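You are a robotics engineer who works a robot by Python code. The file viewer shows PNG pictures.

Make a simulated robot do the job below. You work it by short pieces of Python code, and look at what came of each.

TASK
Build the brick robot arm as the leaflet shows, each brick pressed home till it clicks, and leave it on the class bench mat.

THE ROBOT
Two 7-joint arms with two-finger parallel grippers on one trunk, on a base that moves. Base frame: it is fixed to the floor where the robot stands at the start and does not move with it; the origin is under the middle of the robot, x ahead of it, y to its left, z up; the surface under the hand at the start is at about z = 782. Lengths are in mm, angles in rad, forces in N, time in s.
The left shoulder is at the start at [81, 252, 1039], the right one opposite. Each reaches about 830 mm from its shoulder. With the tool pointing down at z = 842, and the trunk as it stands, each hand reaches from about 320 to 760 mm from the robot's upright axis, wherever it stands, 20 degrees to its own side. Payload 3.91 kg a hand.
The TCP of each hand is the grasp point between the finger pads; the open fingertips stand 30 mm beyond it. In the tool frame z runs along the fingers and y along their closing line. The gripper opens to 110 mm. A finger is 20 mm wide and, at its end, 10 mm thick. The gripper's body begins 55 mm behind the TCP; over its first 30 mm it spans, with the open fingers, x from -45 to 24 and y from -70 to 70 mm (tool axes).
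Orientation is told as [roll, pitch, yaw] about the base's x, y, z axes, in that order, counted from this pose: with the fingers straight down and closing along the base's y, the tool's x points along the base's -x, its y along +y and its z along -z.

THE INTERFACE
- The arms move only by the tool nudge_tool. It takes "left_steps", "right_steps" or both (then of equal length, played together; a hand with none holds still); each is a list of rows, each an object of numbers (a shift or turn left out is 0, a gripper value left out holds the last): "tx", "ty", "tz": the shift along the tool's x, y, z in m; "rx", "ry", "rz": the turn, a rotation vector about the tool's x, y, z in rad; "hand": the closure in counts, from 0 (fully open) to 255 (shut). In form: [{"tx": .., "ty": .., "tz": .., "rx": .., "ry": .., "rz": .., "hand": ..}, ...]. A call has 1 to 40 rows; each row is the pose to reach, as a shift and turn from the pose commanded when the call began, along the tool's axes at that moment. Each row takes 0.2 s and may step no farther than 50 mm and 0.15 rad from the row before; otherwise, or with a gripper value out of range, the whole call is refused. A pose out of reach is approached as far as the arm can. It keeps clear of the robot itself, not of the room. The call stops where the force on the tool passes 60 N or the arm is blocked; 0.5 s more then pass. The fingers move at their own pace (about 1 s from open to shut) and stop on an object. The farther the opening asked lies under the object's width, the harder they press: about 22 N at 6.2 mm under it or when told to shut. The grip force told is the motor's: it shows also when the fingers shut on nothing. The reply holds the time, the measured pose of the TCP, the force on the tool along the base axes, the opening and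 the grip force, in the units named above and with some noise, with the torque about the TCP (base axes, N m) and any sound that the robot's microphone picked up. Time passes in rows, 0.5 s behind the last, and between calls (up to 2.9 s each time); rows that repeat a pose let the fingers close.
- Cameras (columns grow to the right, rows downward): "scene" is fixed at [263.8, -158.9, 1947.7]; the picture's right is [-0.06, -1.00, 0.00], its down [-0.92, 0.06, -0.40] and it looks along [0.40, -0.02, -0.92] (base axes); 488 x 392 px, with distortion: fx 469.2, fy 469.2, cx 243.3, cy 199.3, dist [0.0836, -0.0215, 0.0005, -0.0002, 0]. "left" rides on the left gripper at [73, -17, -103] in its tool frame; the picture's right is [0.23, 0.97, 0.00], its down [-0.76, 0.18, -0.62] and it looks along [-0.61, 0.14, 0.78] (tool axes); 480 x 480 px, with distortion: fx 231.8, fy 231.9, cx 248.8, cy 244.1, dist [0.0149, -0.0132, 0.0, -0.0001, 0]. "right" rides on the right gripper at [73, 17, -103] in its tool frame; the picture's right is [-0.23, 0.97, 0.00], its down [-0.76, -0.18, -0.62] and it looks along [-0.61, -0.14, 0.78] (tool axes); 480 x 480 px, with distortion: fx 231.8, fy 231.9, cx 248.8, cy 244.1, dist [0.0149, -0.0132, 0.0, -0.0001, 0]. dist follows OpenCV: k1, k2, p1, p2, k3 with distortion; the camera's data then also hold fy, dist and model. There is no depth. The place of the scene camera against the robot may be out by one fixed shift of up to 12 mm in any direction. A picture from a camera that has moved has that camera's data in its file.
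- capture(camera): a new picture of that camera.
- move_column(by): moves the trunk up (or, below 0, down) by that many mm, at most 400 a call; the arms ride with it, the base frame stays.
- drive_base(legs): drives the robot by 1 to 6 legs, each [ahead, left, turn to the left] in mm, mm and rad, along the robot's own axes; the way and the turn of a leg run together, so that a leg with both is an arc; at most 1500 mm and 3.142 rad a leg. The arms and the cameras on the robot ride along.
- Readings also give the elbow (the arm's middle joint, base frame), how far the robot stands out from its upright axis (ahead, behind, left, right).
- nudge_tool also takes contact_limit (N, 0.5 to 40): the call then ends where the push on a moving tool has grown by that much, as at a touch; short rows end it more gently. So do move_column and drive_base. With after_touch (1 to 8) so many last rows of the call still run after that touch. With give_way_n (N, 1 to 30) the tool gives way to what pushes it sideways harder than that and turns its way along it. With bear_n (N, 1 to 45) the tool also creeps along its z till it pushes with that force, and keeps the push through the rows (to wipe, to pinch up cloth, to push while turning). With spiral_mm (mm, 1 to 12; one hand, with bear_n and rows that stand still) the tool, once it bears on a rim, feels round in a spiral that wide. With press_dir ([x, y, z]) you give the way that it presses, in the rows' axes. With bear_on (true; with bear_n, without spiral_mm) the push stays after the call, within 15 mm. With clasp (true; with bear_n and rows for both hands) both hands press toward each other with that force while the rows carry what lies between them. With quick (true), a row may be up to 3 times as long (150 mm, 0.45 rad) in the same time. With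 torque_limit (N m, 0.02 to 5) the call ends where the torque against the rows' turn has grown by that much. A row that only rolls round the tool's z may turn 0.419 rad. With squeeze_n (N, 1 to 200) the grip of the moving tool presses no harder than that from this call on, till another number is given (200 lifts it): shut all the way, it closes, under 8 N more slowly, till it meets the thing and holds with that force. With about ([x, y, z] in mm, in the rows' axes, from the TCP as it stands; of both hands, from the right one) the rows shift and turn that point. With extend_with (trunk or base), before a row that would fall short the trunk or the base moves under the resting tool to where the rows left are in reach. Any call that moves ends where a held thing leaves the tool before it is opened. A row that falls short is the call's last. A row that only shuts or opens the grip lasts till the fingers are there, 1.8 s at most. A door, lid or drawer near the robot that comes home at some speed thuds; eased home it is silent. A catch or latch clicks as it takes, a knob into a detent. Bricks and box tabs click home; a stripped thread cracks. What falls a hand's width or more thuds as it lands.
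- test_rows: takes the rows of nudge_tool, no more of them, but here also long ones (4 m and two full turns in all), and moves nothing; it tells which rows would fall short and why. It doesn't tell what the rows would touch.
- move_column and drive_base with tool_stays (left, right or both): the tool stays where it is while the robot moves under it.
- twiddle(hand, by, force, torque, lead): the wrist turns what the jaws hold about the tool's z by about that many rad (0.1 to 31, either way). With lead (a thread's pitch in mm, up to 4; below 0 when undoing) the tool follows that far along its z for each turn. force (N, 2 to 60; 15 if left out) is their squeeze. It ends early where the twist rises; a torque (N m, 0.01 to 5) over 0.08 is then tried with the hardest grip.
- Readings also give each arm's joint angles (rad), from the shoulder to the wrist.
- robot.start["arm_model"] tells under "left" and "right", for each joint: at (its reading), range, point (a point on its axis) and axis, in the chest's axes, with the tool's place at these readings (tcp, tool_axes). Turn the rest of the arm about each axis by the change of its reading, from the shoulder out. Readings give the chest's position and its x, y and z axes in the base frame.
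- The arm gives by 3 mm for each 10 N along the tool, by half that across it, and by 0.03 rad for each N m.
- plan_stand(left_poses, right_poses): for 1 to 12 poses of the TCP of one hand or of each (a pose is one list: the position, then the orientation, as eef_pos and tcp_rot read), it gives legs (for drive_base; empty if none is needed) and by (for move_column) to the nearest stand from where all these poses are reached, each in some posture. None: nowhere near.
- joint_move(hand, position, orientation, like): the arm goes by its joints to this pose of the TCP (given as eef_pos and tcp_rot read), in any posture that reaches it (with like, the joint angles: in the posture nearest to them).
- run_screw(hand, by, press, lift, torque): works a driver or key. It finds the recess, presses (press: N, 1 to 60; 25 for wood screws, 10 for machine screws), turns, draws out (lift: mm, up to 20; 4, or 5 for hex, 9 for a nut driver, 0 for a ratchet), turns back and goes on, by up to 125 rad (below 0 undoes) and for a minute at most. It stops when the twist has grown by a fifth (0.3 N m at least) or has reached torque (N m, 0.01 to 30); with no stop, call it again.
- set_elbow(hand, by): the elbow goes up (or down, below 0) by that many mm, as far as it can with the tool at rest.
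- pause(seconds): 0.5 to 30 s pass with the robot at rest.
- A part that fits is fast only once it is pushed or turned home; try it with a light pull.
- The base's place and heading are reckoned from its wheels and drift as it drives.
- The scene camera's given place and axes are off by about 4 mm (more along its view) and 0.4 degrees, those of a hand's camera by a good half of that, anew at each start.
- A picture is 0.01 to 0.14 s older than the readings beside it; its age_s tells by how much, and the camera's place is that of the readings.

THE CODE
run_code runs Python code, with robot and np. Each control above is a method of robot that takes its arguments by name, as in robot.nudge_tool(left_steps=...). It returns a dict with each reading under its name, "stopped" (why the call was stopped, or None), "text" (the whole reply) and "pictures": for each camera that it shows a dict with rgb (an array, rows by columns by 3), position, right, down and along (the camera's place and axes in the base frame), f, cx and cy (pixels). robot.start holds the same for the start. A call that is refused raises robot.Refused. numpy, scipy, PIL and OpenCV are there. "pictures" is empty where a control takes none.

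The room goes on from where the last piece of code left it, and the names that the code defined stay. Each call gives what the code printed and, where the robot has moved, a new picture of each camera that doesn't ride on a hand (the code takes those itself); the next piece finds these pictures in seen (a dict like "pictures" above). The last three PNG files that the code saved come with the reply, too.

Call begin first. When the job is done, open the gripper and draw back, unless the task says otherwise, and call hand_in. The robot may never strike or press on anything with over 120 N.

Request:
begin()

```text
The code runs in /workdir/runs/start0.
clock: 0.0
left_eef_pos: [515.8, 198.0, 1017.7]
left_tcp_rot: [0.0, -0.001, 0.0]
left_contact_force: [-0.7, 0.0, -0.1]
left_moment: [-0.01, -0.01, -0.03]
left_width: 110.1
left_gripper_force: 0.0
left_joint angles: [2.239, 0.644, -1.168, 1.691, -1.44, 2.011, -2.051]
left_elbow: [361.2, 430.4, 1073.3]
right_eef_pos: [536.4, -252.6, 1031.4]
right_tcp_rot: [0.001, 0.001, 0.001]
right_contact_force: [-0.5, -0.2, 0.8]
right_moment: [0.02, -0.04, 0.0]
right_width: 109.8
right_gripper_force: 0.1
right_joint angles: [2.302, 0.73, -1.223, 1.588, -1.443, 2.011, -2.234]
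right_elbow: [344.9, -449.7, 1090.5]
trunk travel left (down, up): [-300.0, 214.0]
robot x, y, heading: [0.0, -1.0, -0.006]
stands out: [589.0, 316.0, 507.0, 530.0]
chest position: [63.8, -0.7, 1049.6]
chest axes: [[0.8328, 0.0, -0.5536], [0.0, 1.0, 0.0], [0.5536, 0.0, 0.8328]]
at 0 s; pictures: scene
```

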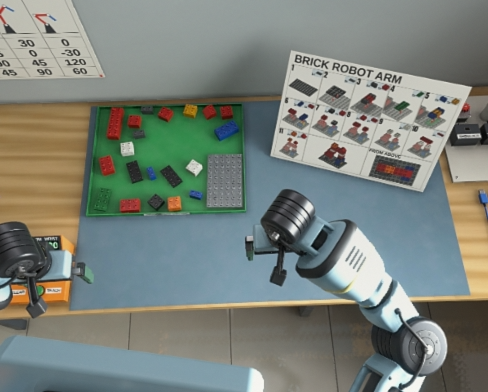

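```python
import numpy as np, cv2, os
from PIL import Image
print(os.getcwd())
print(robot.start.keys())
print(robot.start['arm_model'])
for c in ['left','right','scene']:
    r=robot.capture(camera=c)
    p=r['pictures'][c]
    print(c,{k:v for k,v in p.items() if k!='rgb'})
    im=Image.fromarray(p['rgb']); im.resize((im.width*2,im.height*2),Image.LANCZOS).save(f'{c}.png')
print(r['text'])
print(r.keys())
```

```text
/workdir/runs/start0
dict_keys(['stopped', 'text', 'clock', 'left_eef_pos', 'left_tcp_rot', 'left_contact_force', 'left_moment', 'left_width', 'left_gripper_force', 'left_joint angles', 'left_elbow', 'right_eef_pos', 'right_tcp_rot', 'right_contact_force', 'right_moment', 'right_width', 'right_gripper_force', 'right_joint angles', 'right_elbow', 'trunk travel left (down, up)', 'robot x, y, heading', 'stands out', 'chest position', 'chest axes', 'pictures', 'arm_model'])
{'left': {'at': [2.23943, 0.6442, -1.16745, 1.6914, -1.44059, 2.00992, -2.05146], 'range': [[-1.15192, 2.96706], [-0.40143, 2.56563], [-2.56563, 2.56563], [0.03491, 2.51327], [-2.86234, 2.86234], [-2.00713, 2.00713], [-3.00197, 3.00197]], 'point': [[20.0, 182.0, 0.0], [20.0, 252.0, 0.0], [82.6, 312.0, 49.5], [234.5, 429.8, 184.5], [265.0, 366.2, 259.2], [288.7, 198.6, 381.6], [319.1, 198.6, 335.8]], 'axis': [[0.0, -1.0, 0.0], [-0.6199, 0.0, 0.7847], [-0.6274, -0.6006, -0.4956], [0.7551, -0.3138, -0.5756], [-0.1133, 0.8023, -0.586], [0.7383, 0.4627, 0.4907], [-0.5536, 0.0001, 0.8328]], 'slides': [False, False, False, False, False, False, False], 'tcp': [393.9, 198.5, 223.4], 'tool_axes': [[-0.8328, -0.0003, -0.5536], [-0.0001, 1.0, -0.0003], [0.5536, -0.0001, -0.8328]]}, 'right': {'at': [2.30279, 0.72955, -1.22348, 1.5886, -1.44356, 2.00992, -2.23489], 'range': [[-1.15192, 2.96706], [-0.40143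, 2.56563], [-2.56563, 2.56563], [0.03491, 2.51327], [-2.86234, 2.86234], [-2.00713, 2.00713], [-3.00197, 3.00197]], 'point': [[20.0, -182.0, 0.0], [20.0, -252.0, 0.0], [75.4, -318.5, 49.8], [211.7, -452.8, 186.0], [250.9, -402.3, 266.5], [298.7, -253.4, 405.0], [329.2, -253.4, 359.2]], 'axis': [[0.0, -1.0, 0.0], [0.6684, 0.0, -0.7438], [0.5545, -0.6665, 0.4983], [-0.7972, -0.2537, 0.5478], [0.2287, 0.7128, 0.663], [-0.6554, 0.6163, -0.4366], [0.5543, -0.0001, -0.8323]], 'slides': [False, False, False, False, False, False, False], 'tcp': [404.0, -253.4, 246.8], 'tool_axes': [[-0.8323, 0.0, -0.5543], [0.0001, 1.0, -0.0001], [0.5543, -0.0001, -0.8323]]}}
left {'position': array([ 444.2,  183. , 1120.5]), 'right': array([-2.272e-01,  9.739e-01,  2.000e-04]), 'down': array([0.7625, 0.1778, 0.6222]), 'along': array([ 0.6059,  0.1414, -0.7829]), 'f': 231.8, 'cx': 248.8, 'cy': 244.1, 'fy': 231.9, 'dist': array([ 0.0149, -0.0132,  0.    , -0.0001,  0.    ]), 'model': 'radial', 'age_s': 0.018}
right {'position': array([ 462.9, -236.4, 1134.4]), 'right': array([0.228 , 0.9736, 0.0023]), 'down': array([ 0.7607, -0.1796,  0.6238]), 'along': array([ 0.6078, -0.1405, -0.7815]), 'f': 231.8, 'cx': 248.8, 'cy': 244.1, 'fy': 231.9, 'dist': array([ 0.0149, -0.0132,  0.    , -0.0001,  0.    ]), 'model': 'radial', 'age_s': 0.022}
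scene {'position': array([ 263.8, -158.9, 1947.7]), 'right': array([-0.0609, -0.9981,  0.    ]), 'down': array([-0.9166,  0.0559, -0.3958]), 'along': array([ 0.3951, -0.0241, -0.9183]), 'f': 469.2, 'cx': 243.3, 'cy': 199.3, 'fy': 469.2, 'dist': array([ 0.0836, -0.0215,  0.0005, -0.0002,  0.    ]), 'model': 'radial', 'age_s': 0.097}
taken
dict_keys(['stopped', 'text', 'taken', 'pictures'])
at 0 s; pictures: left.png, right.png, scene.png
```

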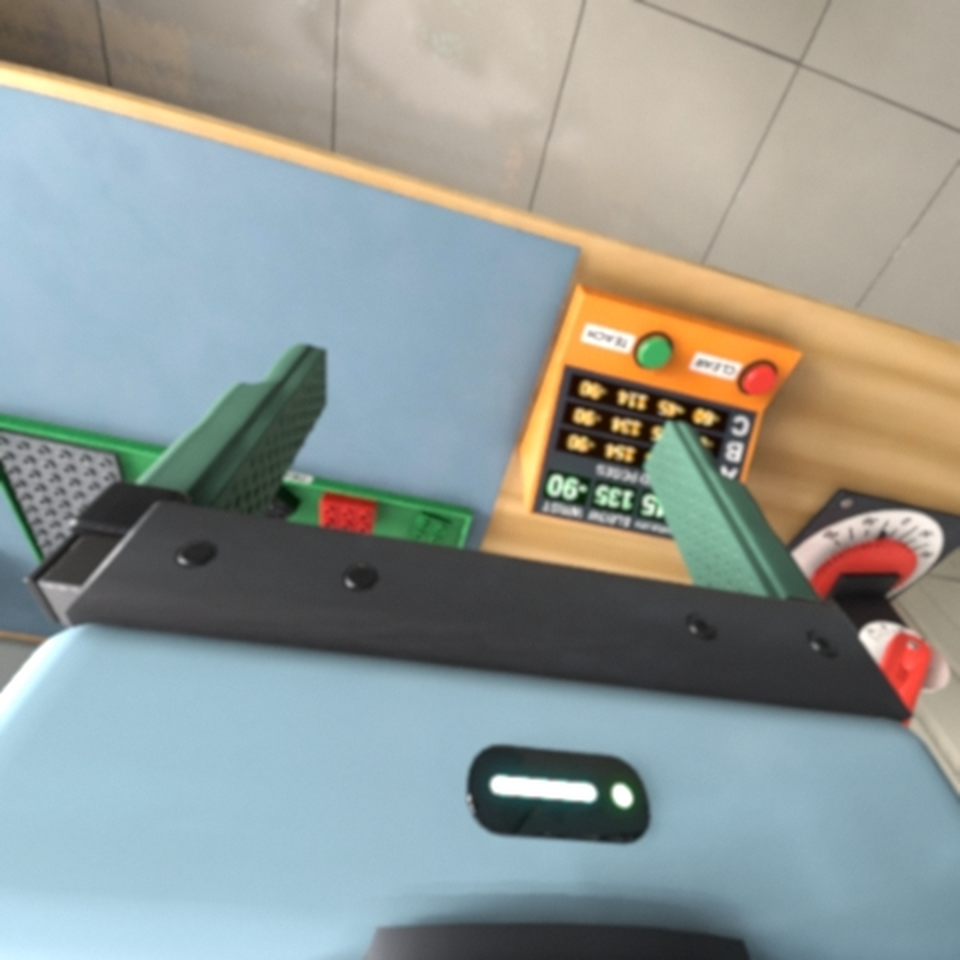

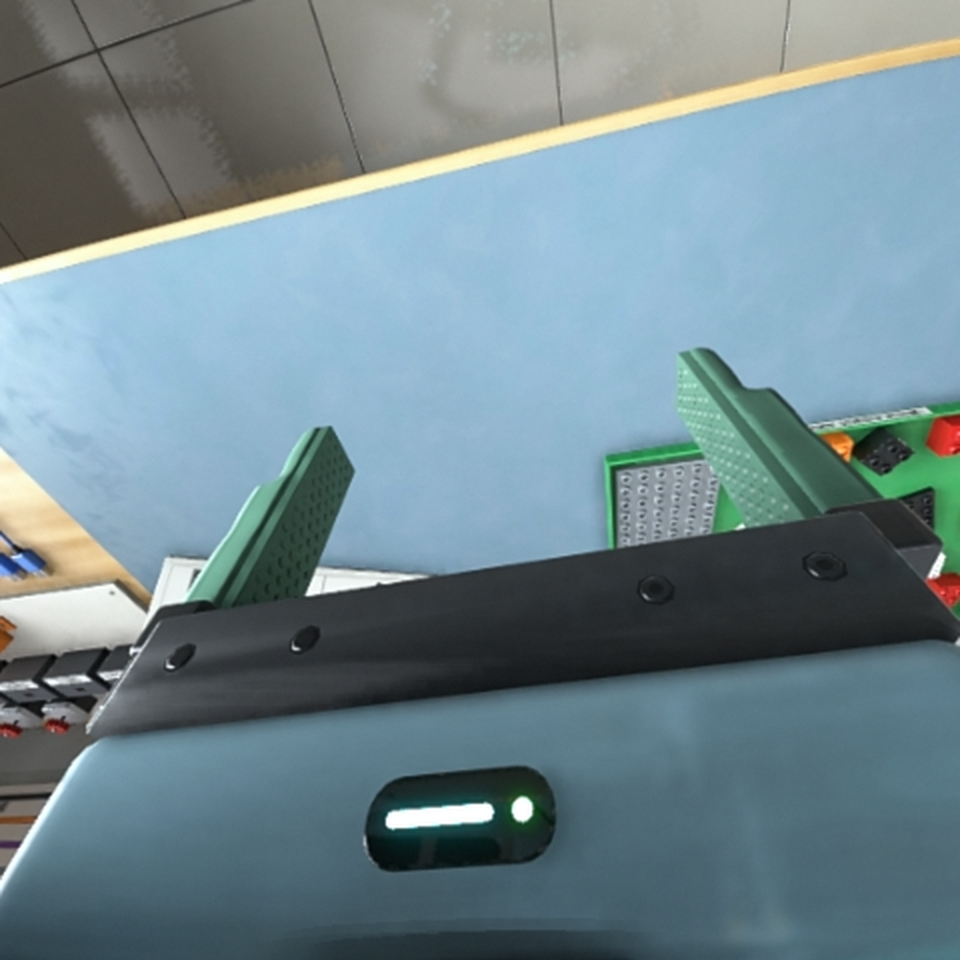

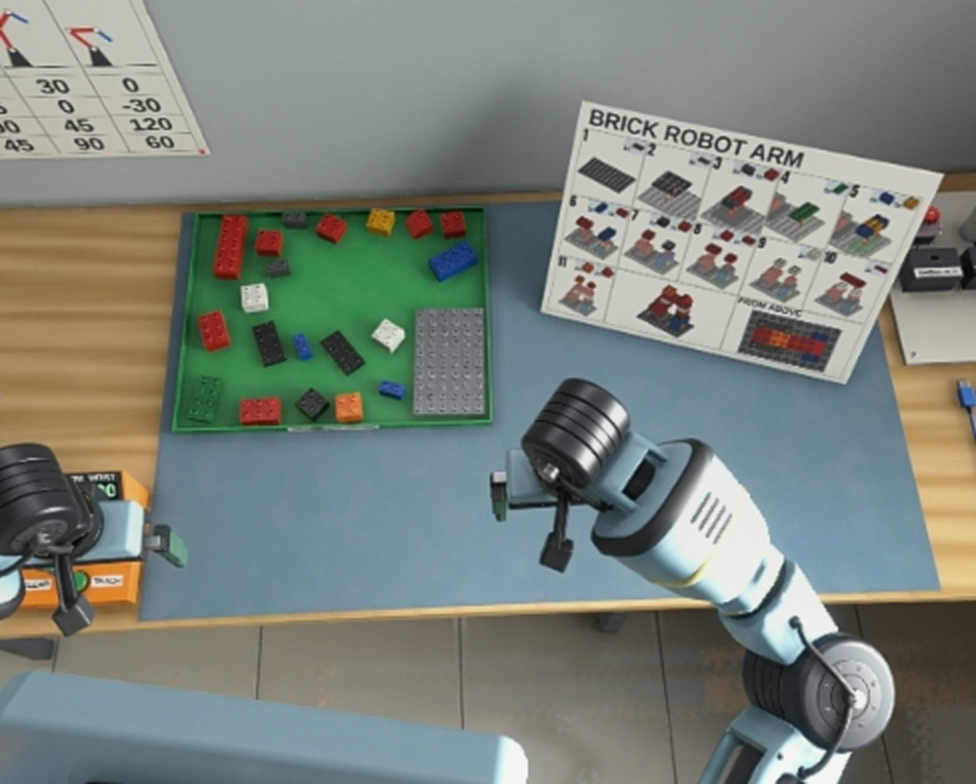

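```python
from scipy.spatial.transform import Rotation as Rot
import time
R0=np.diag([-1.,1,-1])
def rpy2R(rpy): return Rot.from_euler('xyz',rpy).as_matrix()@R0
def R2rpy(R): return Rot.from_matrix(R@R0.T).as_euler('xyz')
def camK(p):
    return np.array([[p['f'],0,p['cx']],[0,p.get('fy',p['f']),p['cy']],[0,0,1.]])
def camR(p):
    M=np.array([p['right'],p['down'],p['along']],float)
    u,s,vt=np.linalg.svd(M); return u@vt
def ray(p,uv):
    uv=np.array(uv,float).reshape(-1,1,2)
    n=cv2.undistortPoints(uv,camK(p),np.array(p['dist'],float)).reshape(-1,2)
    d=np.c_[n,np.ones(len(n))]@camR(p)
    return d/np.linalg.norm(d,axis=1,keepdims=True)
def unproj(p,uv,z):
    d=ray(p,uv); o=np.array(p['position'],float)
    t=(z-o[2])/d[:,2]
    return o+d*t[:,None]
def proj(p,X):
    X=np.array(X,float).reshape(-1,3)
    c=(X-np.array(p['position']))@camR(p).T
    uv,_=cv2.projectPoints(c,np.zeros(3),np.zeros(3),camK(p),np.array(p['dist'],float))
    return uv.reshape(-1,2)
sc=robot.capture(camera='scene')['pictures']['scene']
np.set_printoptions(precision=3,suppress=True,linewidth=160)
for n,uv in dict(leafBL=(541,311),leafBR=(846,382),trayFL=(173,432),trayFR=(493,425),trayBL=(193,212),trayBR=(486,208),matFL=(140,620),matFR=(940,588),matBL=(183,212),plFL=(414,414),plFR=(484,414),plBL=(416,309),plBR=(483,309)).items():
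    print(n,unproj(sc,np.array(uv)/2-0.25,785))
for z in [900,950,980,1000]:
    print(z,unproj(sc,np.array([(583,101),(942,174)])/2,z))
im=Image.fromarray(sc['rgb']).crop((260,40,480,200)); im.resize((im.width*5,im.height*5),Image.BICUBIC).save('a.png')
im=Image.fromarray(sc['rgb']).crop((80,95,255,225)); im.resize((im.width*6,im.height*6),Image.BICUBIC).save('b.png')
print(robot.start['text'])
```

```text
leafBL [[ 893.951 -273.207  785.   ]]
leafBR [[ 759.735 -672.642  785.   ]]
trayFL [[742.192 226.399 785.   ]]
trayFR [[ 726.02 -194.98  785.  ]]
trayBL [[1086.927  220.692  785.   ]]
trayBR [[1070.3   -206.488  785.   ]]
matFL [[499.57  246.848 785.   ]]
matFR [[ 480.384 -725.106  785.   ]]
matBL [[1087.642  235.018  785.   ]]
plFL [[748.306 -90.376 785.   ]]
plFR [[ 742.582 -183.947  785.   ]]
plBL [[907.794 -98.057 785.   ]]
plBR [[ 902.127 -192.067  785.   ]]
900 [[1157.534 -348.134  900.   ]
 [1001.285 -808.115  900.   ]]
950 [[1114.882 -339.103  950.   ]
 [ 966.089 -777.132  950.   ]]
980 [[1089.291 -333.685  980.   ]
 [ 944.972 -758.543  980.   ]]
1000 [[1072.23  -330.073 1000.   ]
 [ 930.894 -746.15  1000.   ]]
clock: 0.0
left_eef_pos: [515.8, 198.0, 1017.7]
left_tcp_rot: [0.0, -0.001, 0.0]
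left_contact_force: [-0.7, 0.0, -0.1]
left_moment: [-0.01, -0.01, -0.03]
left_width: 110.1
left_gripper_force: 0.0
left_joint angles: [2.239, 0.644, -1.168, 1.691, -1.44, 2.011, -2.051]
left_elbow: [361.2, 430.4, 1073.3]
right_eef_pos: [536.4, -252.6, 1031.4]
right_tcp_rot: [0.001, 0.001, 0.001]
right_contact_force: [-0.5, -0.2, 0.8]
right_moment: [0.02, -0.04, 0.0]
right_width: 109.8
right_gripper_force: 0.1
right_joint angles: [2.302, 0.73, -1.223, 1.588, -1.443, 2.011, -2.234]
right_elbow: [344.9, -449.7, 1090.5]
trunk travel left (down, up): [-300.0, 214.0]
robot x, y, heading: [0.0, -1.0, -0.006]
stands out: [589.0, 316.0, 507.0, 530.0]
chest position: [63.8, -0.7, 1049.6]
chest axes: [[0.8328, 0.0, -0.5536], [0.0, 1.0, 0.0], [0.5536, 0.0, 0.8328]]
at 0 s; pictures: a.png, b.png
```

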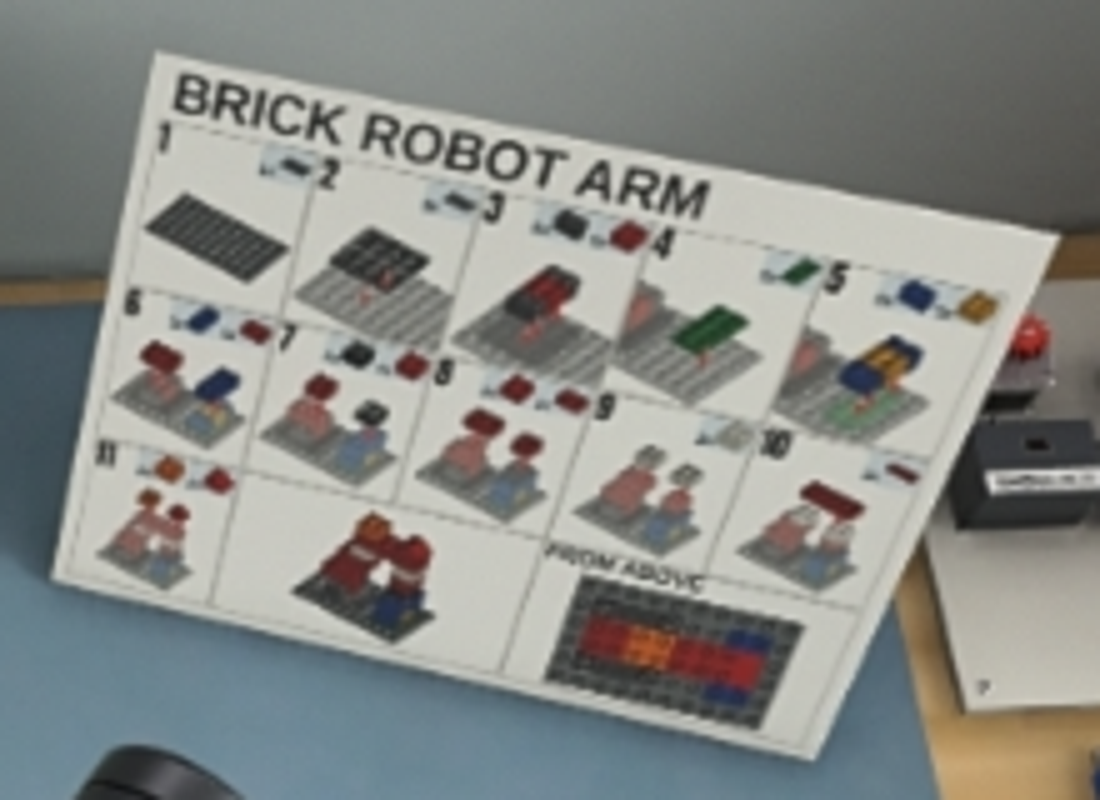

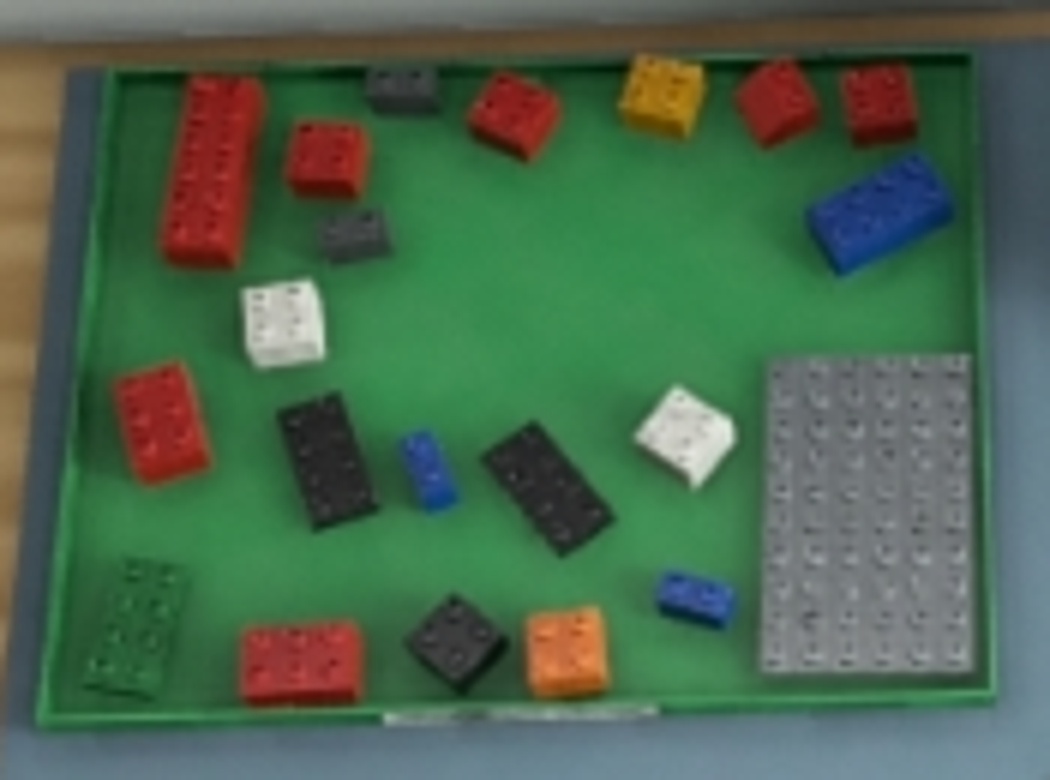

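```python
S={}
def upd(r):
    for k,v in r.items():
        if k not in('pictures',): S[k]=v
    return r
upd(robot.start)
def pose(h): return np.array(S[h+'_eef_pos'],float), rpy2R(S[h+'_tcp_rot'])
def brief(h=None):
    for a in ([h] if h else ['left','right']):
        print(a,'pos',np.array(S[a+'_eef_pos']),'rot',np.array(S[a+'_tcp_rot']),'F',np.array(S[a+'_contact_force']),'w',S[a+'_width'],'g',S[a+'_gripper_force'],'t',S['clock'],'stop',S.get('stopped'))
def mkrow(p0,Ra,p,R,hand=None):
    t=Ra.T@(np.array(p,float)-p0)/1000; rv=Rot.from_matrix(Ra.T@R).as_rotvec()
    d=dict(tx=float(t[0]),ty=float(t[1]),tz=float(t[2]),rx=float(rv[0]),ry=float(rv[1]),rz=float(rv[2]))
    if hand is not None: d['hand']=float(hand)
    return d
def path_rows(h,wps,step=35,astep=0.11,hand=None,hold=1):
    p0,Ra=pose(h); rows=[]; pc,Rc=p0,Ra
    for (p,R) in wps:
        p=np.array(p,float); R=Rc if R is None else R
        rv=Rot.from_matrix(Rc.T@R).as_rotvec()
        n=max(1,int(np.ceil(max(np.linalg.norm(p-pc)/step,np.linalg.norm(rv)/astep))))
        for i in range(1,n+1):
            rows.append(mkrow(p0,Ra,pc+(p-pc)*i/n,Rc@Rot.from_rotvec(rv*i/n).as_matrix(),hand))
        pc,Rc=p,R
    rows+= [dict(rows[-1]) for _ in range(hold)]
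    return rows
def go(h,p,R=None,step=35,astep=0.11,hand=None,hold=1,verbose=True,**kw):
    rows=path_rows(h,[(p,R)],step,astep,hand,hold)
    assert len(rows)<=40,len(rows)
    r=upd(robot.nudge_tool(**{h+'_steps':rows},**kw))
    if verbose: brief(h)
    extra(r)
    return r
def extra(r):
    for l in r['text'].split('\n'):
        k=l.split(':')[0]
        if not (k.startswith('left_') or k.startswith('right_') or k in('clock','trunk travel left (down, up)','robot x, y, heading','stands out','chest position','chest axes')): print('   >>',l)
def test(h,p,R=None):
    rows=path_rows(h,[(p,R)],hold=0)
    return robot.test_rows(**{h+'_steps':rows})['text']
PICS=[]
def snap(c,name=None,scale=2):
    p=robot.capture(camera=c)['pictures'][c]
    if c!='scene':
        p['tcp']=pose(c)
    p['cam']=c
    PICS.append(p)
    if name:
        im=Image.fromarray(p['rgb']); im.resize((im.width*scale,im.height*scale),Image.BICUBIC).save(name)
    return p
for pts in ([[1050,180,800,0,0,0],[750,180,800,0,0,0],[650,0,800,0,0,0],[1050,-150,800,0,0,0]],):
    print(robot.plan_stand(left_poses=pts)['text'])
for pts in ([[1050,-150,800,0,0,0]],[[1050,-150,800,0,0,0],[650,-50,800,0,0,0]],[[900,-150,800,0,0,0]],[[800,-150,800,0,0,0]]):
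    print(robot.plan_stand(right_poses=pts)['text'])
print(test('right',[750,-250,850]))
print(test('right',[850,-250,850]))
```

```text
legs: [[300.0, 0.0, 0.0], [0.0, 0.0, -1.571]]
by: 200.0
legs: [[450.0, 150.0, 0.0], [0.0, 0.0, 0.262]]
by: 100.0
legs: [[375.0, -75.0, 0.0], [0.0, 0.0, 0.524]]
by: 100.0
legs: [[300.0, 0.0, 0.0]]
by: -100.0
legs: [[225.0, 0.0, 0.0]]
by: 0.0
right hand would fall short: row 8, 9 (row 8: joint 7 at its end (1 is at the shoulder); short by 5.0 mm and 0.0 rad; no clear posture reaches the last pose from here; it does with the base 100.0 mm ahead and 0.0 to the left; it does with the tool turned by [0.0, -0.524, 0.0] rad about the base axes; with extend_with the robot looks for a place from which the rows are in reach)
right hand would fall short: row 7, 8, 9, 10, 11 (row 7: joint 7 at its end (1 is at the shoulder); short by 20.0 mm and 0.0 rad; no clear posture reaches the last pose from here; it does with the base 200.0 mm ahead and 0.0 to the left; with extend_with the robot looks for a place from which the rows are in reach)
at 0 s; pictures: scene
```

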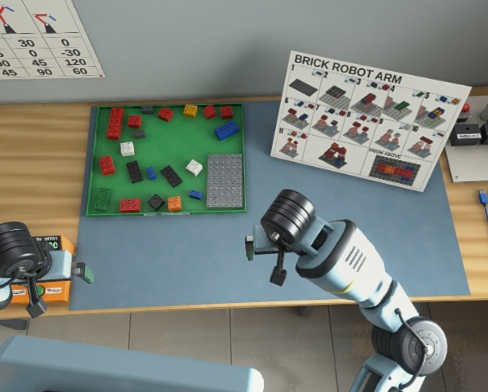

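```python
for h,y in (('left',200),('right',-250)):
    for yaw in (-3.0,-2.3,-1.57,1.57,2.3,3.0):
        rows=path_rows(h,[([450,y,1000],rpy2R([0,0,yaw]))],hold=0)
        print(h,yaw,robot.test_rows(**{h+'_steps':rows})['text'][:200])
```

```text
left -3.0 left hand would fall short: row 11, 12, 13, 14, 15, 16, 17, 18, 19, 20, 21, 22, 23, 24, 25, 26, 27, 28 (row 11: joint 6, 7 at its end (1 is at the shoulder); short by 2.0 mm and 0.14 rad; another post
left -2.3 left hand would fall short: row 11, 12, 13, 14, 15, 16, 17, 18, 19, 20, 21 (row 11: joint 6, 7 at its end (1 is at the shoulder); short by 3.0 mm and 0.157 rad; another posture of the arm reaches the 
left -1.57 left hand would fall short: row 12, 13, 14, 15 (row 12: joint 6, 7 at its end (1 is at the shoulder); short by 5.0 mm and 0.157 rad; another posture of the arm reaches the last pose; with extend_with 
left 1.57 every row is in reach
left 2.3 every row is in reach
left 3.0 every row is in reach
right -3.0 every row is in reach
right -2.3 every row is in reach
right -1.57 every row is in reach
right 1.57 right hand would fall short: row 10, 11, 12, 13, 14, 15 (row 10: joint 6, 7 at its end (1 is at the shoulder); short by 5.0 mm and 0.105 rad; another posture of the arm reaches the last pose; with ext
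right 2.3 right hand would fall short: row 9, 10, 11, 12, 13, 14, 15, 16, 17, 18, 19, 20, 21 (row 9: joint 6, 7 at its end (1 is at the shoulder); short by 4.0 mm and 0.105 rad; another posture of the arm reach
right 3.0 right hand would fall short: row 9, 10, 11, 12, 13, 14, 15, 16, 17, 18, 19, 20, 21, 22, 23, 24, 25, 26, 27, 28 (row 9: joint 6, 7 at its end (1 is at the shoulder); short by 3.0 mm and 0.105 rad; anot
at 0 s; pictures: scene
```

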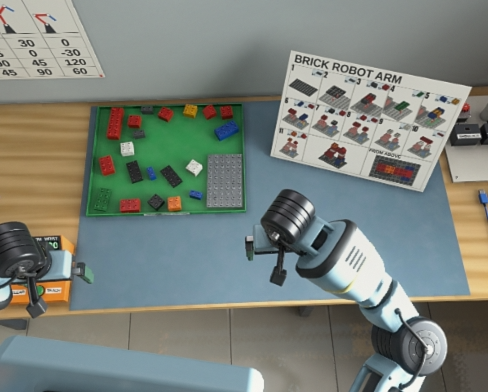

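```python
t0=time.time()
go('right',[420,-250,1000],rpy2R([0,0,-2.9]))
p=snap('right','a.png')
print(time.time()-t0, S['right_joint angles'])
```

```text
right pos [ 421.5 -251.2  999.6] rot [ 0.002  0.001 -2.904] F [ 0.2  0.4 -0.6] w 109.8 g 0.1 t 5.9 stop None
   >> right joints allow a turn about the tool's z of: [2.094, -3.84]
5.328610181808472 [2.676, 0.984, -1.696, 2.096, -1.169, 1.695, 0.881]
at 6 s; pictures: scene, a.png
```

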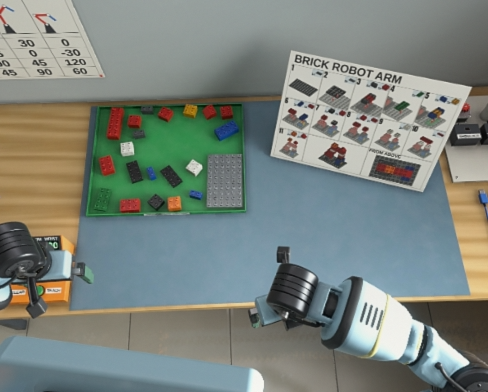

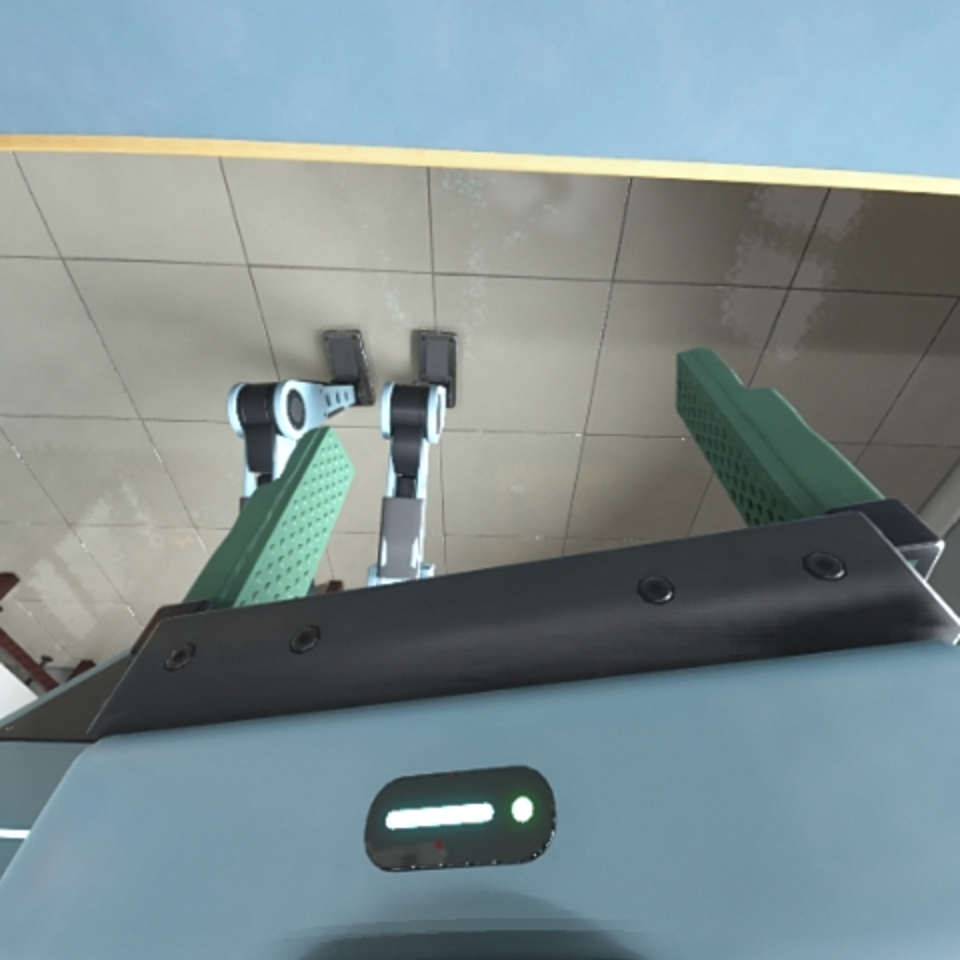

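```python
print(unproj(p,np.array([(435,332),(342,332)])/2,0))
print(unproj(sc,np.array([(305,315),(12,326)]),0))
for rpy in ([0,0.4,0],[0.4,0.3,0],[0.5,0,0],[0.3,0.3,0]):
    R=Rot.from_rotvec(rpy).as_matrix()@rpy2R([0,0,-2.6])
    print(rpy,test('right',[380,-330,950],R)[:150])
```

```text
[[  97.996 -106.056    0.   ]
 [  95.783  115.796    0.   ]]
[[ 575.735 -429.064    0.   ]
 [ 611.86   738.582   -0.   ]]
[0, 0.4, 0] every row is in reach
[0.4, 0.3, 0] every row is in reach
[0.5, 0, 0] every row is in reach
[0.3, 0.3, 0] every row is in reach
at 6 s; pictures: scene
```

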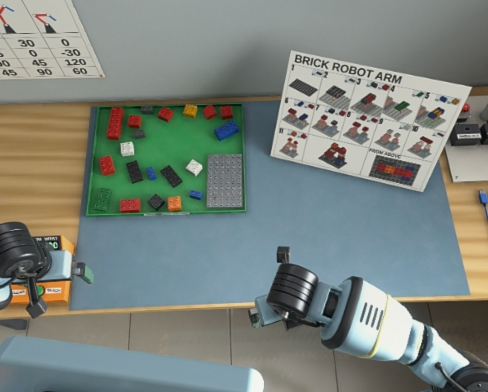

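```python
R=Rot.from_rotvec([0.4,0.5,0]).as_matrix()@rpy2R([0,0,-2.7])
print(test('right',[350,-330,930],R))
go('right',[350,-330,930],R)
p2=snap('right','a.png')
```

```text
every row is in reach
right pos [ 348.  -330.7  928.4] rot [-0.591 -0.264 -2.612] F [ 0.6  0.1 -0.4] w 109.8 g 0.0 t 7.9 stop None
   >> right joints allow a turn about the tool's z of: [2.793, -3.316]
at 8 s; pictures: scene, a.png
```

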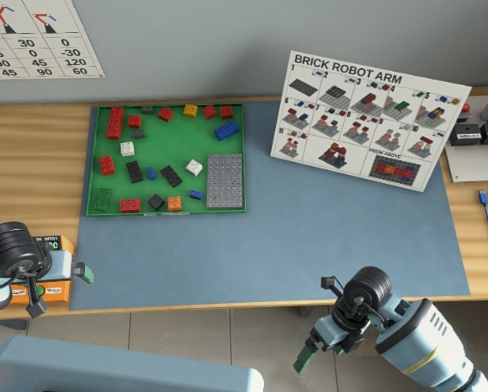

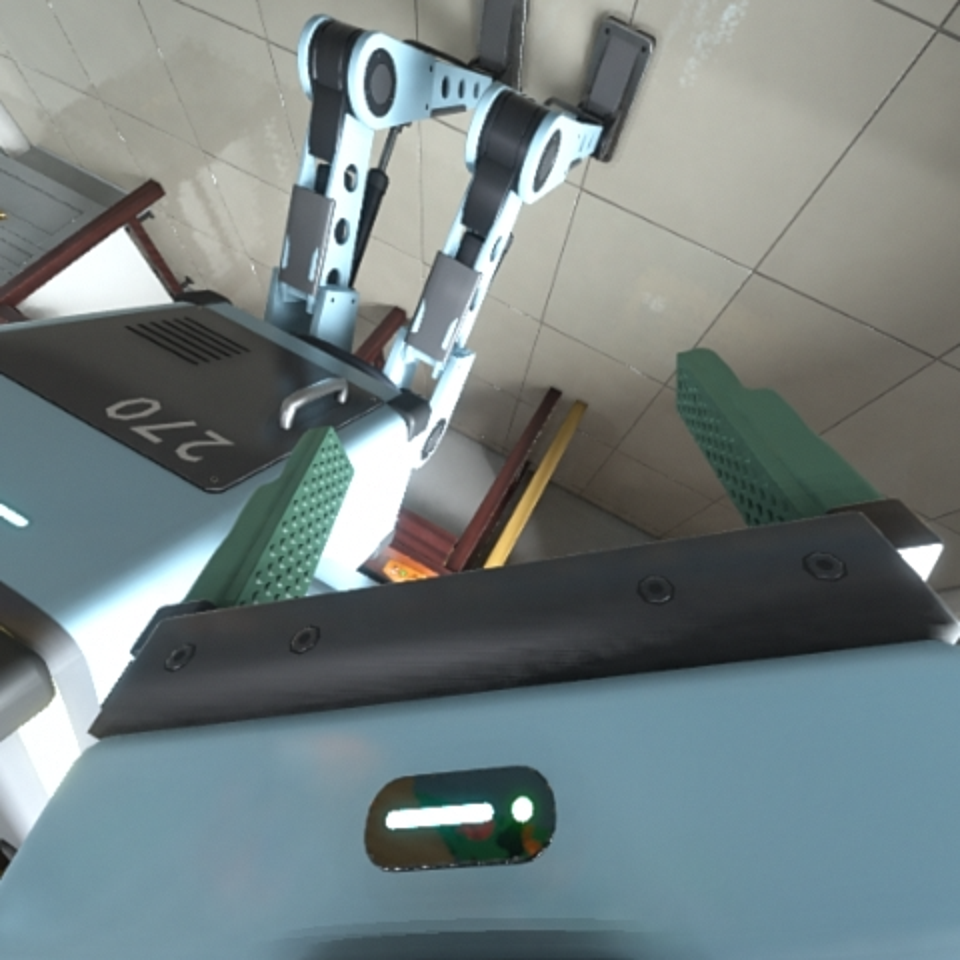

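```python
def sym(p,a,b):
    d=ray(p,np.array([a,b])/2); o=p['position']
    M=np.diag([1,-1,1.])
    A=np.c_[d[0],-M@d[1]]; t=np.linalg.lstsq(A,M@o-o,rcond=None)[0]
    return o+d[0]*t[0], o+d[1]*t[1]
print('trunk low corners',sym(p2,(415,398),(205,298)))
print('knee',sym(p2,(510,110),(335,35)))
print('panel low',sym(p2,(385,400),(185,305)))
for y in (-150,-120,-90):
    d=ray(p2,np.array([(215,492),(290,425),(340,395),(60,640)])/2); o=p2['position']; print(y,o+d*((y-o[1])/d[:,1])[:,None])
print(S['chest position'],S['stands out'])
```

```text
trunk low corners (array([  -9.091, -150.79 ,  726.037]), array([-12.994, 150.692, 733.257]))
knee (array([ 163.135, -113.541,  449.765]), array([164.831, 113.535, 448.819]))
panel low (array([  16.628, -134.825,  759.576]), array([ 12.867, 134.721, 767.16 ]))
-150 [[ 162.256 -150.     950.392]
 [ 147.656 -150.     880.379]
 [ 121.077 -150.     827.349]
 [ 179.028 -150.    1058.161]]
-120 [[ 116.507 -120.     945.404]
 [  99.674 -120.     864.68 ]
 [  69.029 -120.     803.537]
 [ 135.845 -120.    1069.66 ]]
-90 [[  70.758  -90.     940.416]
 [  51.691  -90.     848.98 ]
 [  16.981  -90.     779.725]
 [  92.662  -90.    1081.158]]
[63.1, -0.0, 1050.5] [566.0, 315.0, 507.0, 639.0]
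at 8 s; pictures: none, as the robot has not moved
```

```python
go('right',[450,-300,1030],rpy2R([0,0,-1.0]))
p=snap('right','b.png')
R=rpy2R([0,0,1.0])
R=R@Rot.from_rotvec([0,-0.35,0]).as_matrix()
print(R[:,2])
go('left',[480,250,1030],R)
p=snap('left','a.png')
```

```text
right pos [ 453.  -299.7 1031.1] rot [-0.003 -0.002 -1.001] F [ 0.7  0.8 -0.1] w 109.8 g 0.1 t 11.7 stop None
   >> right joints allow a turn about the tool's z of: [4.189, -1.745]
[ 0.185  0.289 -0.939]
left pos [ 479.9  250.8 1030.1] rot [-0.001 -0.348  1.006] F [0.  0.2 0.3] w 110.1 g 0.2 t 14.1 stop None
   >> left joints allow a turn about the tool's z of: [1.92, -4.014]
at 14 s; pictures: scene, b.png, a.png
```

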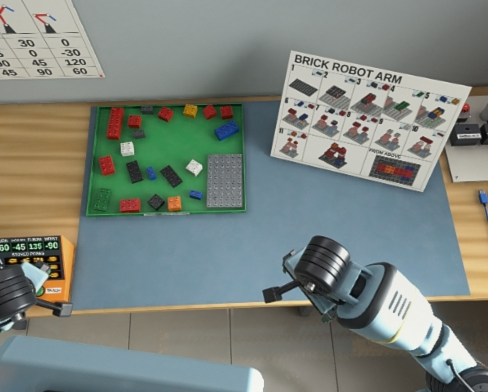

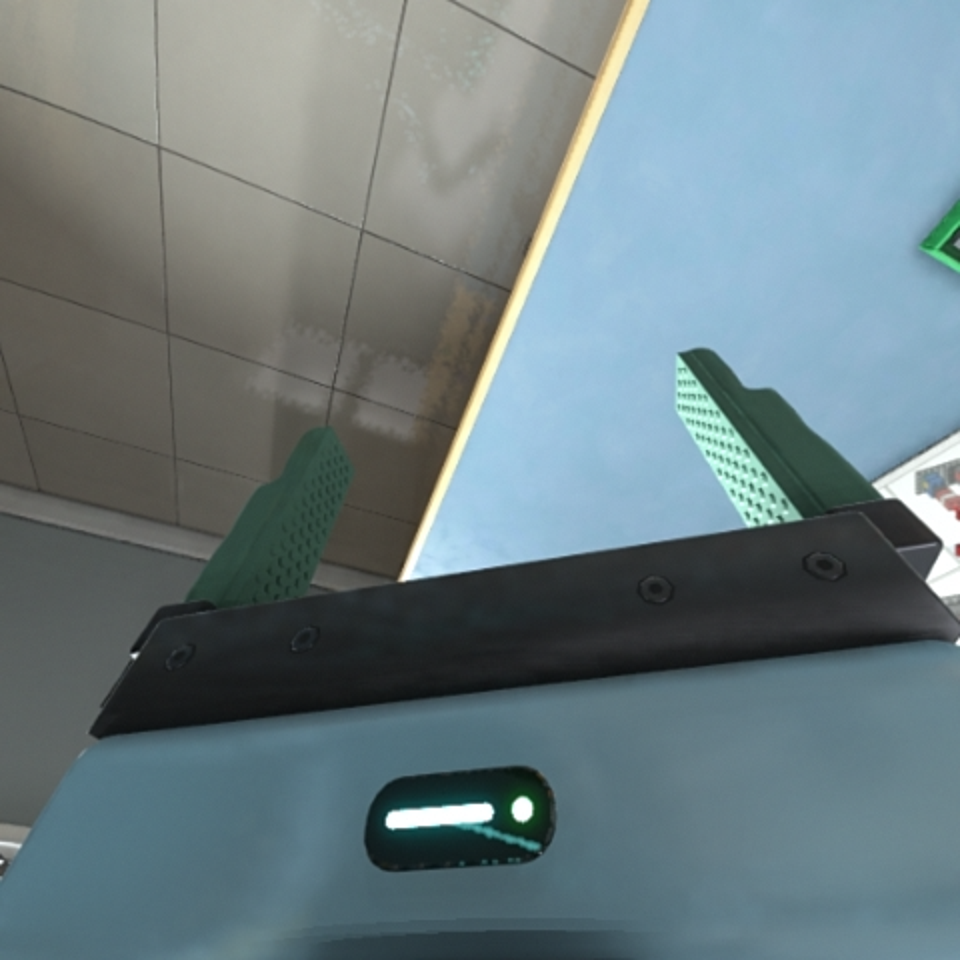

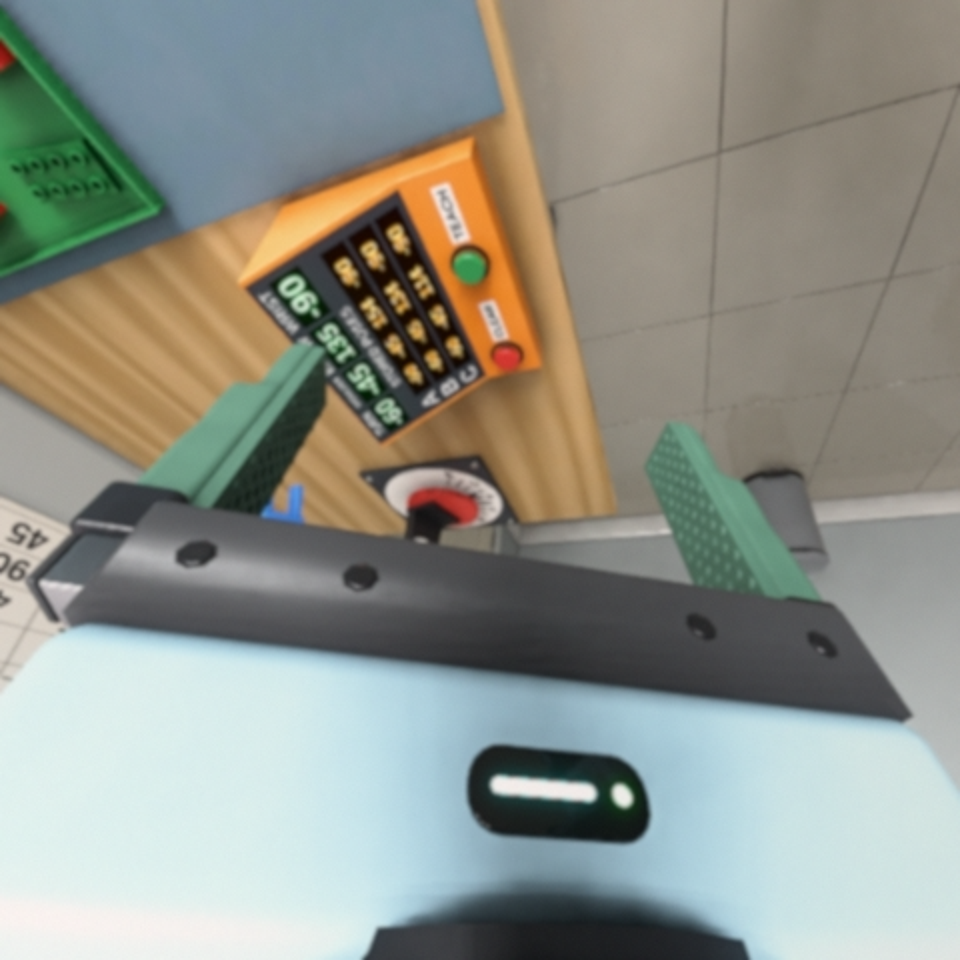

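```python
R=rpy2R([0,0,0.9])@Rot.from_rotvec([0,-0.95,0]).as_matrix()
print(test('left',[470,260,1030],R))
go('left',[470,260,1030],R)
pa=snap('left','a.png')
go('left',[400,330,1030],R)
pb=snap('left','b.png')
```

```text
every row is in reach
left pos [ 470.3  260.6 1028.8] rot [ 0.001 -0.95   0.896] F [0.1 0.4 0.3] w 110.1 g 0.1 t 15.9 stop None
   >> left joints allow a turn about the tool's z of: [2.094, -3.84]
left pos [ 409.9  322.9 1029. ] rot [ 0.001 -0.95   0.895] F [0.1 0.4 0.1] w 110.1 g 0.1 t 17.0 stop None
   >> left hand out of reach, approached as far as the arm can: row 3 (row 3: joint 1, 4, 6 at its end (1 is at the shoulder); short by 12.0 mm and 0.0 rad)
   >> left joints allow a turn about the tool's z of: [2.094, -3.84]
at 17 s; pictures: scene, a.png, b.png
```

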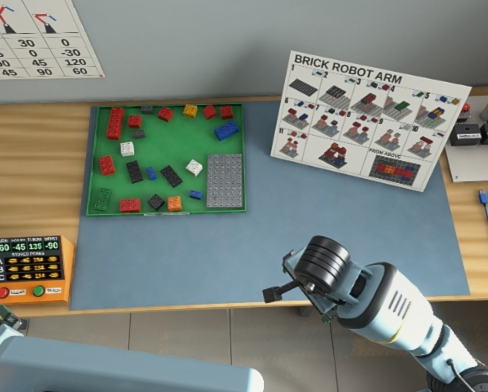

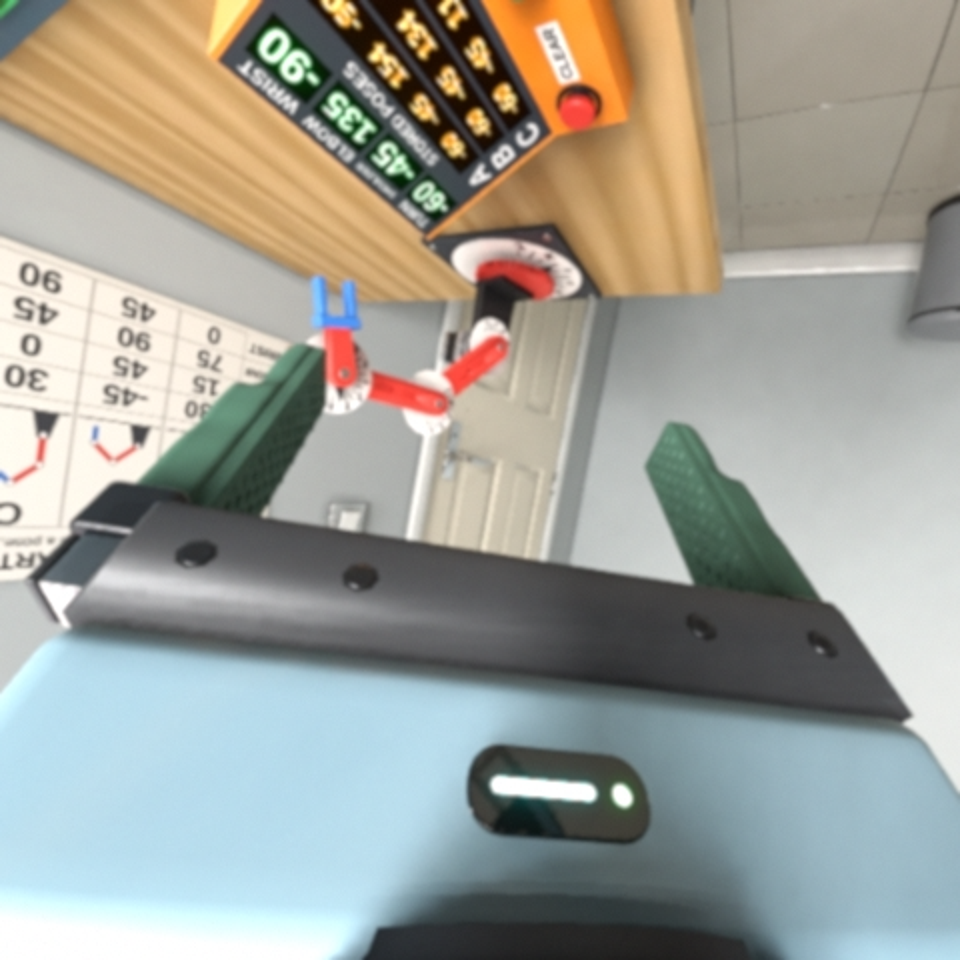

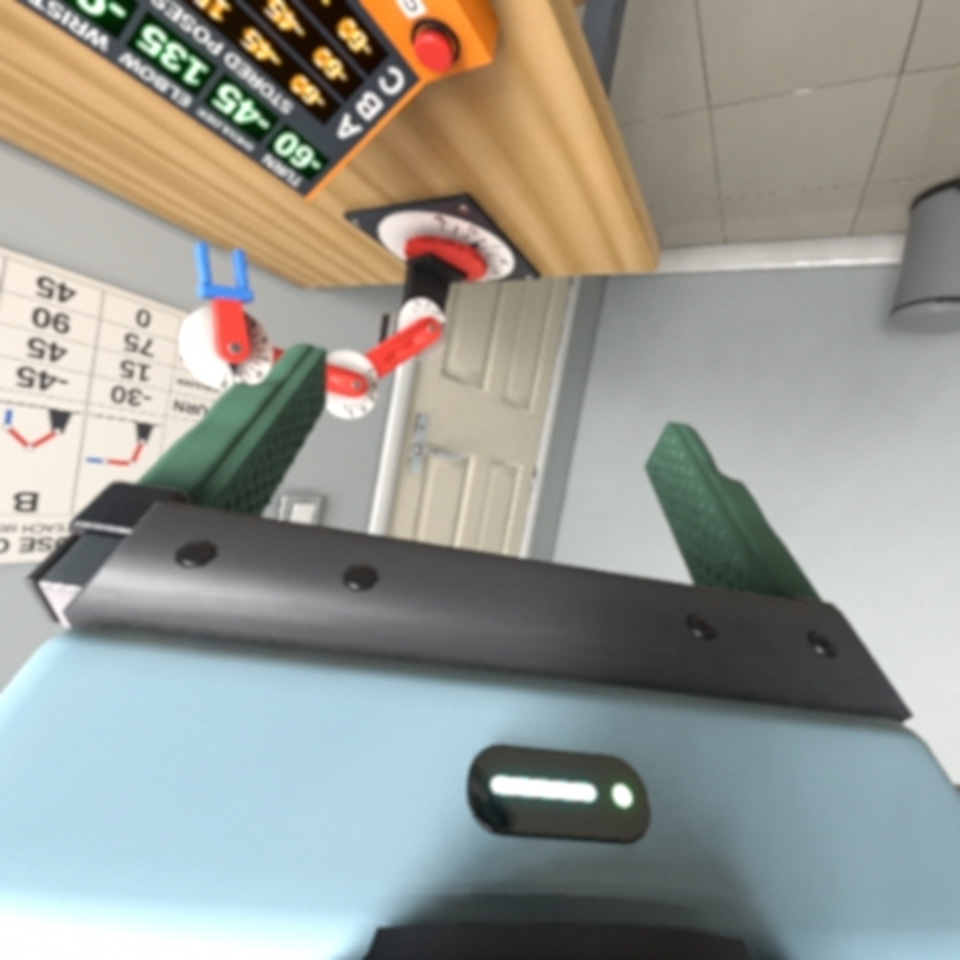

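```python
def tri(obs):
    A=np.zeros((3,3));b=np.zeros(3)
    for p,uv in obs:
        d=ray(p,uv)[0];M=np.eye(3)-np.outer(d,d);A+=M;b+=M@np.array(p['position'])
    return np.linalg.solve(A,b)
for n,a,b in (('wrist',(345,373),(234,347)),('elbow',(441,402),(357,385)),('sh',(497,347),(432,327)),('tip',(317,280),(200,246)),('pend',(425,237),(307,198))):
    print(n,tri([(pa,np.array(a)/2),(pb,np.array(b)/2)]))
go('left',[480,200,1020],rpy2R([0,0,0]))
print(S['left_elbow'],S['left_joint angles'])
go('right',[480,-250,1020],rpy2R([0,0,0]))
print(S['right_elbow'],S['right_joint angles'])
```

```text
wrist [742.785 429.697 970.793]
elbow [731.174 551.334 969.384]
sh [754.468 674.435 867.206]
tip [763.044 402.417 900.378]
pend [676.64  429.064 858.783]
left pos [ 479.   197.  1022.7] rot [-0.002  0.003 -0.007] F [-0.2  1.3  0.6] w 110.1 g 0.1 t 19.9 stop None
   >> left joints allow a turn about the tool's z of: [1.047, -5.061]
[321.9, 455.1, 1151.2] [2.604, 0.744, -1.623, 1.831, -1.182, 1.726, -2.037]
right pos [ 480.  -249.  1020.6] rot [ 0.003 -0.002  0.   ] F [0.6 0.2 0.1] w 109.8 g 0.0 t 22.3 stop None
   >> right joints allow a turn about the tool's z of: [5.236, -0.873]
[306.6, -487.1, 1119.5] [2.47, 0.869, -1.464, 1.847, -1.269, 1.84, -2.11]
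at 22 s; pictures: scene
```

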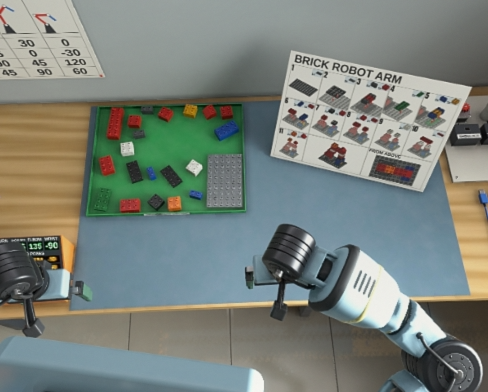

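```python
print(test('left',[450,200,1090],rpy2R([0,0,0])))
go('left',[450,200,1090],rpy2R([0,0,0]))
print(S['left_elbow'])
r=upd(robot.drive_base(legs=[[250,0,0]]))
print(r['text'])
```

```text
every row is in reach
left pos [ 449.7  199.6 1090.7] rot [-0.002 -0.002  0.003] F [-0.6  0.4 -1. ] w 110.1 g 0.1 t 23.4 stop None
   >> left joints allow a turn about the tool's z of: [1.047, -5.061]
[307.6, 455.6, 1180.2]
clock: 25.6
left_eef_pos: [703.5, 204.7, 1089.5]
left_tcp_rot: [-0.001, 0.0, 0.009]
left_contact_force: [0.3, 0.2, -0.2]
left_moment: [-0.01, 0.03, -0.01]
left_width: 110.1
left_gripper_force: 0.0
left_joint angles: [2.7, 0.742, -1.536, 1.812, -1.068, 1.852, -1.988]
left_elbow: [559.5, 457.3, 1182.4]
right_eef_pos: [735.9, -246.7, 1020.5]
right_tcp_rot: [0.003, -0.001, 0.001]
right_contact_force: [-0.6, -0.5, -0.3]
right_moment: [0.01, 0.01, -0.01]
right_width: 109.8
right_gripper_force: 0.1
right_joint angles: [2.471, 0.871, -1.464, 1.848, -1.269, 1.84, -2.108]
right_elbow: [560.8, -482.7, 1120.4]
trunk travel left (down, up): [-304.0, 211.0]
robot x, y, heading: [252.7, 1.2, 0.008]
stands out: [532.0, 315.0, 521.0, 557.0]
chest position: [318.1, 1.3, 1053.6]
chest axes: [[0.8344, 0.0043, -0.5512], [-0.0051, 1.0, 0.0], [0.5512, 0.0028, 0.8344]]
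at 26 s; pictures: scene
```

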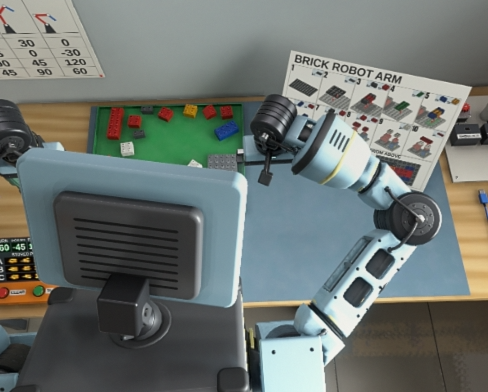

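```python
CAMT={'right':np.array([73,17,-103.]),'left':np.array([73,-17,-103.])}
LBL=np.array([894,-273,785.]); LU=np.array([-0.318,-0.948,0]); LV=np.array([0.485,-0.168,0.858]); LN=np.cross(LU,LV); print(LN)
def leafpose(a,b,D,pitch=-0.95,yaw=-0.32):
    R=rpy2R([0,pitch,yaw]); T=LBL+a*LU+b*LV
    d=R@np.array([-0.2,-0.1,1.0]); d/=-(d@LN)
    cam=T-D*d
    p=cam-R@CAMT['right']
    tips=[p+R@np.array([x,y,30]) for x in(-10,10) for y in(-65,65)]
    return p,R,min((t-LBL)@LN for t in tips),min(t[2] for t in tips)
for a,b,D in ((210,150,260),(70,220,170),(350,220,170),(70,60,170),(350,60,170)):
    p,R,c,zz=leafpose(a,b,D); print(p,c,zz,test('right',p,R)[:250])
```

```text
[-0.813  0.273  0.513]
[ 796.013 -453.7   1020.708] 120.45447418866966 995.1233991895416 every row is in reach
[ 950.098 -367.158 1043.542] 30.454474188669522 1017.9572968980581 every row is in reach
[ 861.058 -632.598 1043.542] 30.454474188669508 1017.9572968980581 every row is in reach
[ 872.498 -340.278  906.262] 30.45447418866971 880.6772968980582 every row is in reach
[ 783.458 -605.718  906.262] 30.454474188669693 880.6772968980582 every row is in reach
at 26 s; pictures: scene
```

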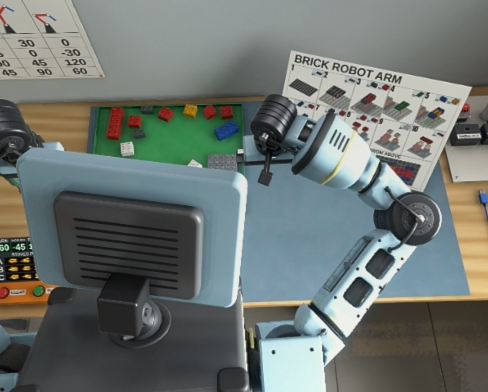

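```python
p,R,c,zz=leafpose(210,140,270)
go('right',p,R)
print(S['right_elbow'],S['right_joint angles'])
L0=snap('right')
Image.fromarray(L0['rgb'][::-1,::-1]).resize((1200,1200),Image.BICUBIC).save('a.png')
```

```text
right pos [ 781.2 -443.9 1017.7] rot [-0.003 -0.952 -0.316] F [ 0.3 -0.4  0.3] w 109.8 g 0.1 t 28.1 stop None
   >> right joints allow a turn about the tool's z of: [5.061, -0.873]
[393.0, -576.2, 1055.1] [2.316, 1.482, -1.447, 2.203, -2.217, 1.311, -2.059]
at 28 s; pictures: scene, a.png
```

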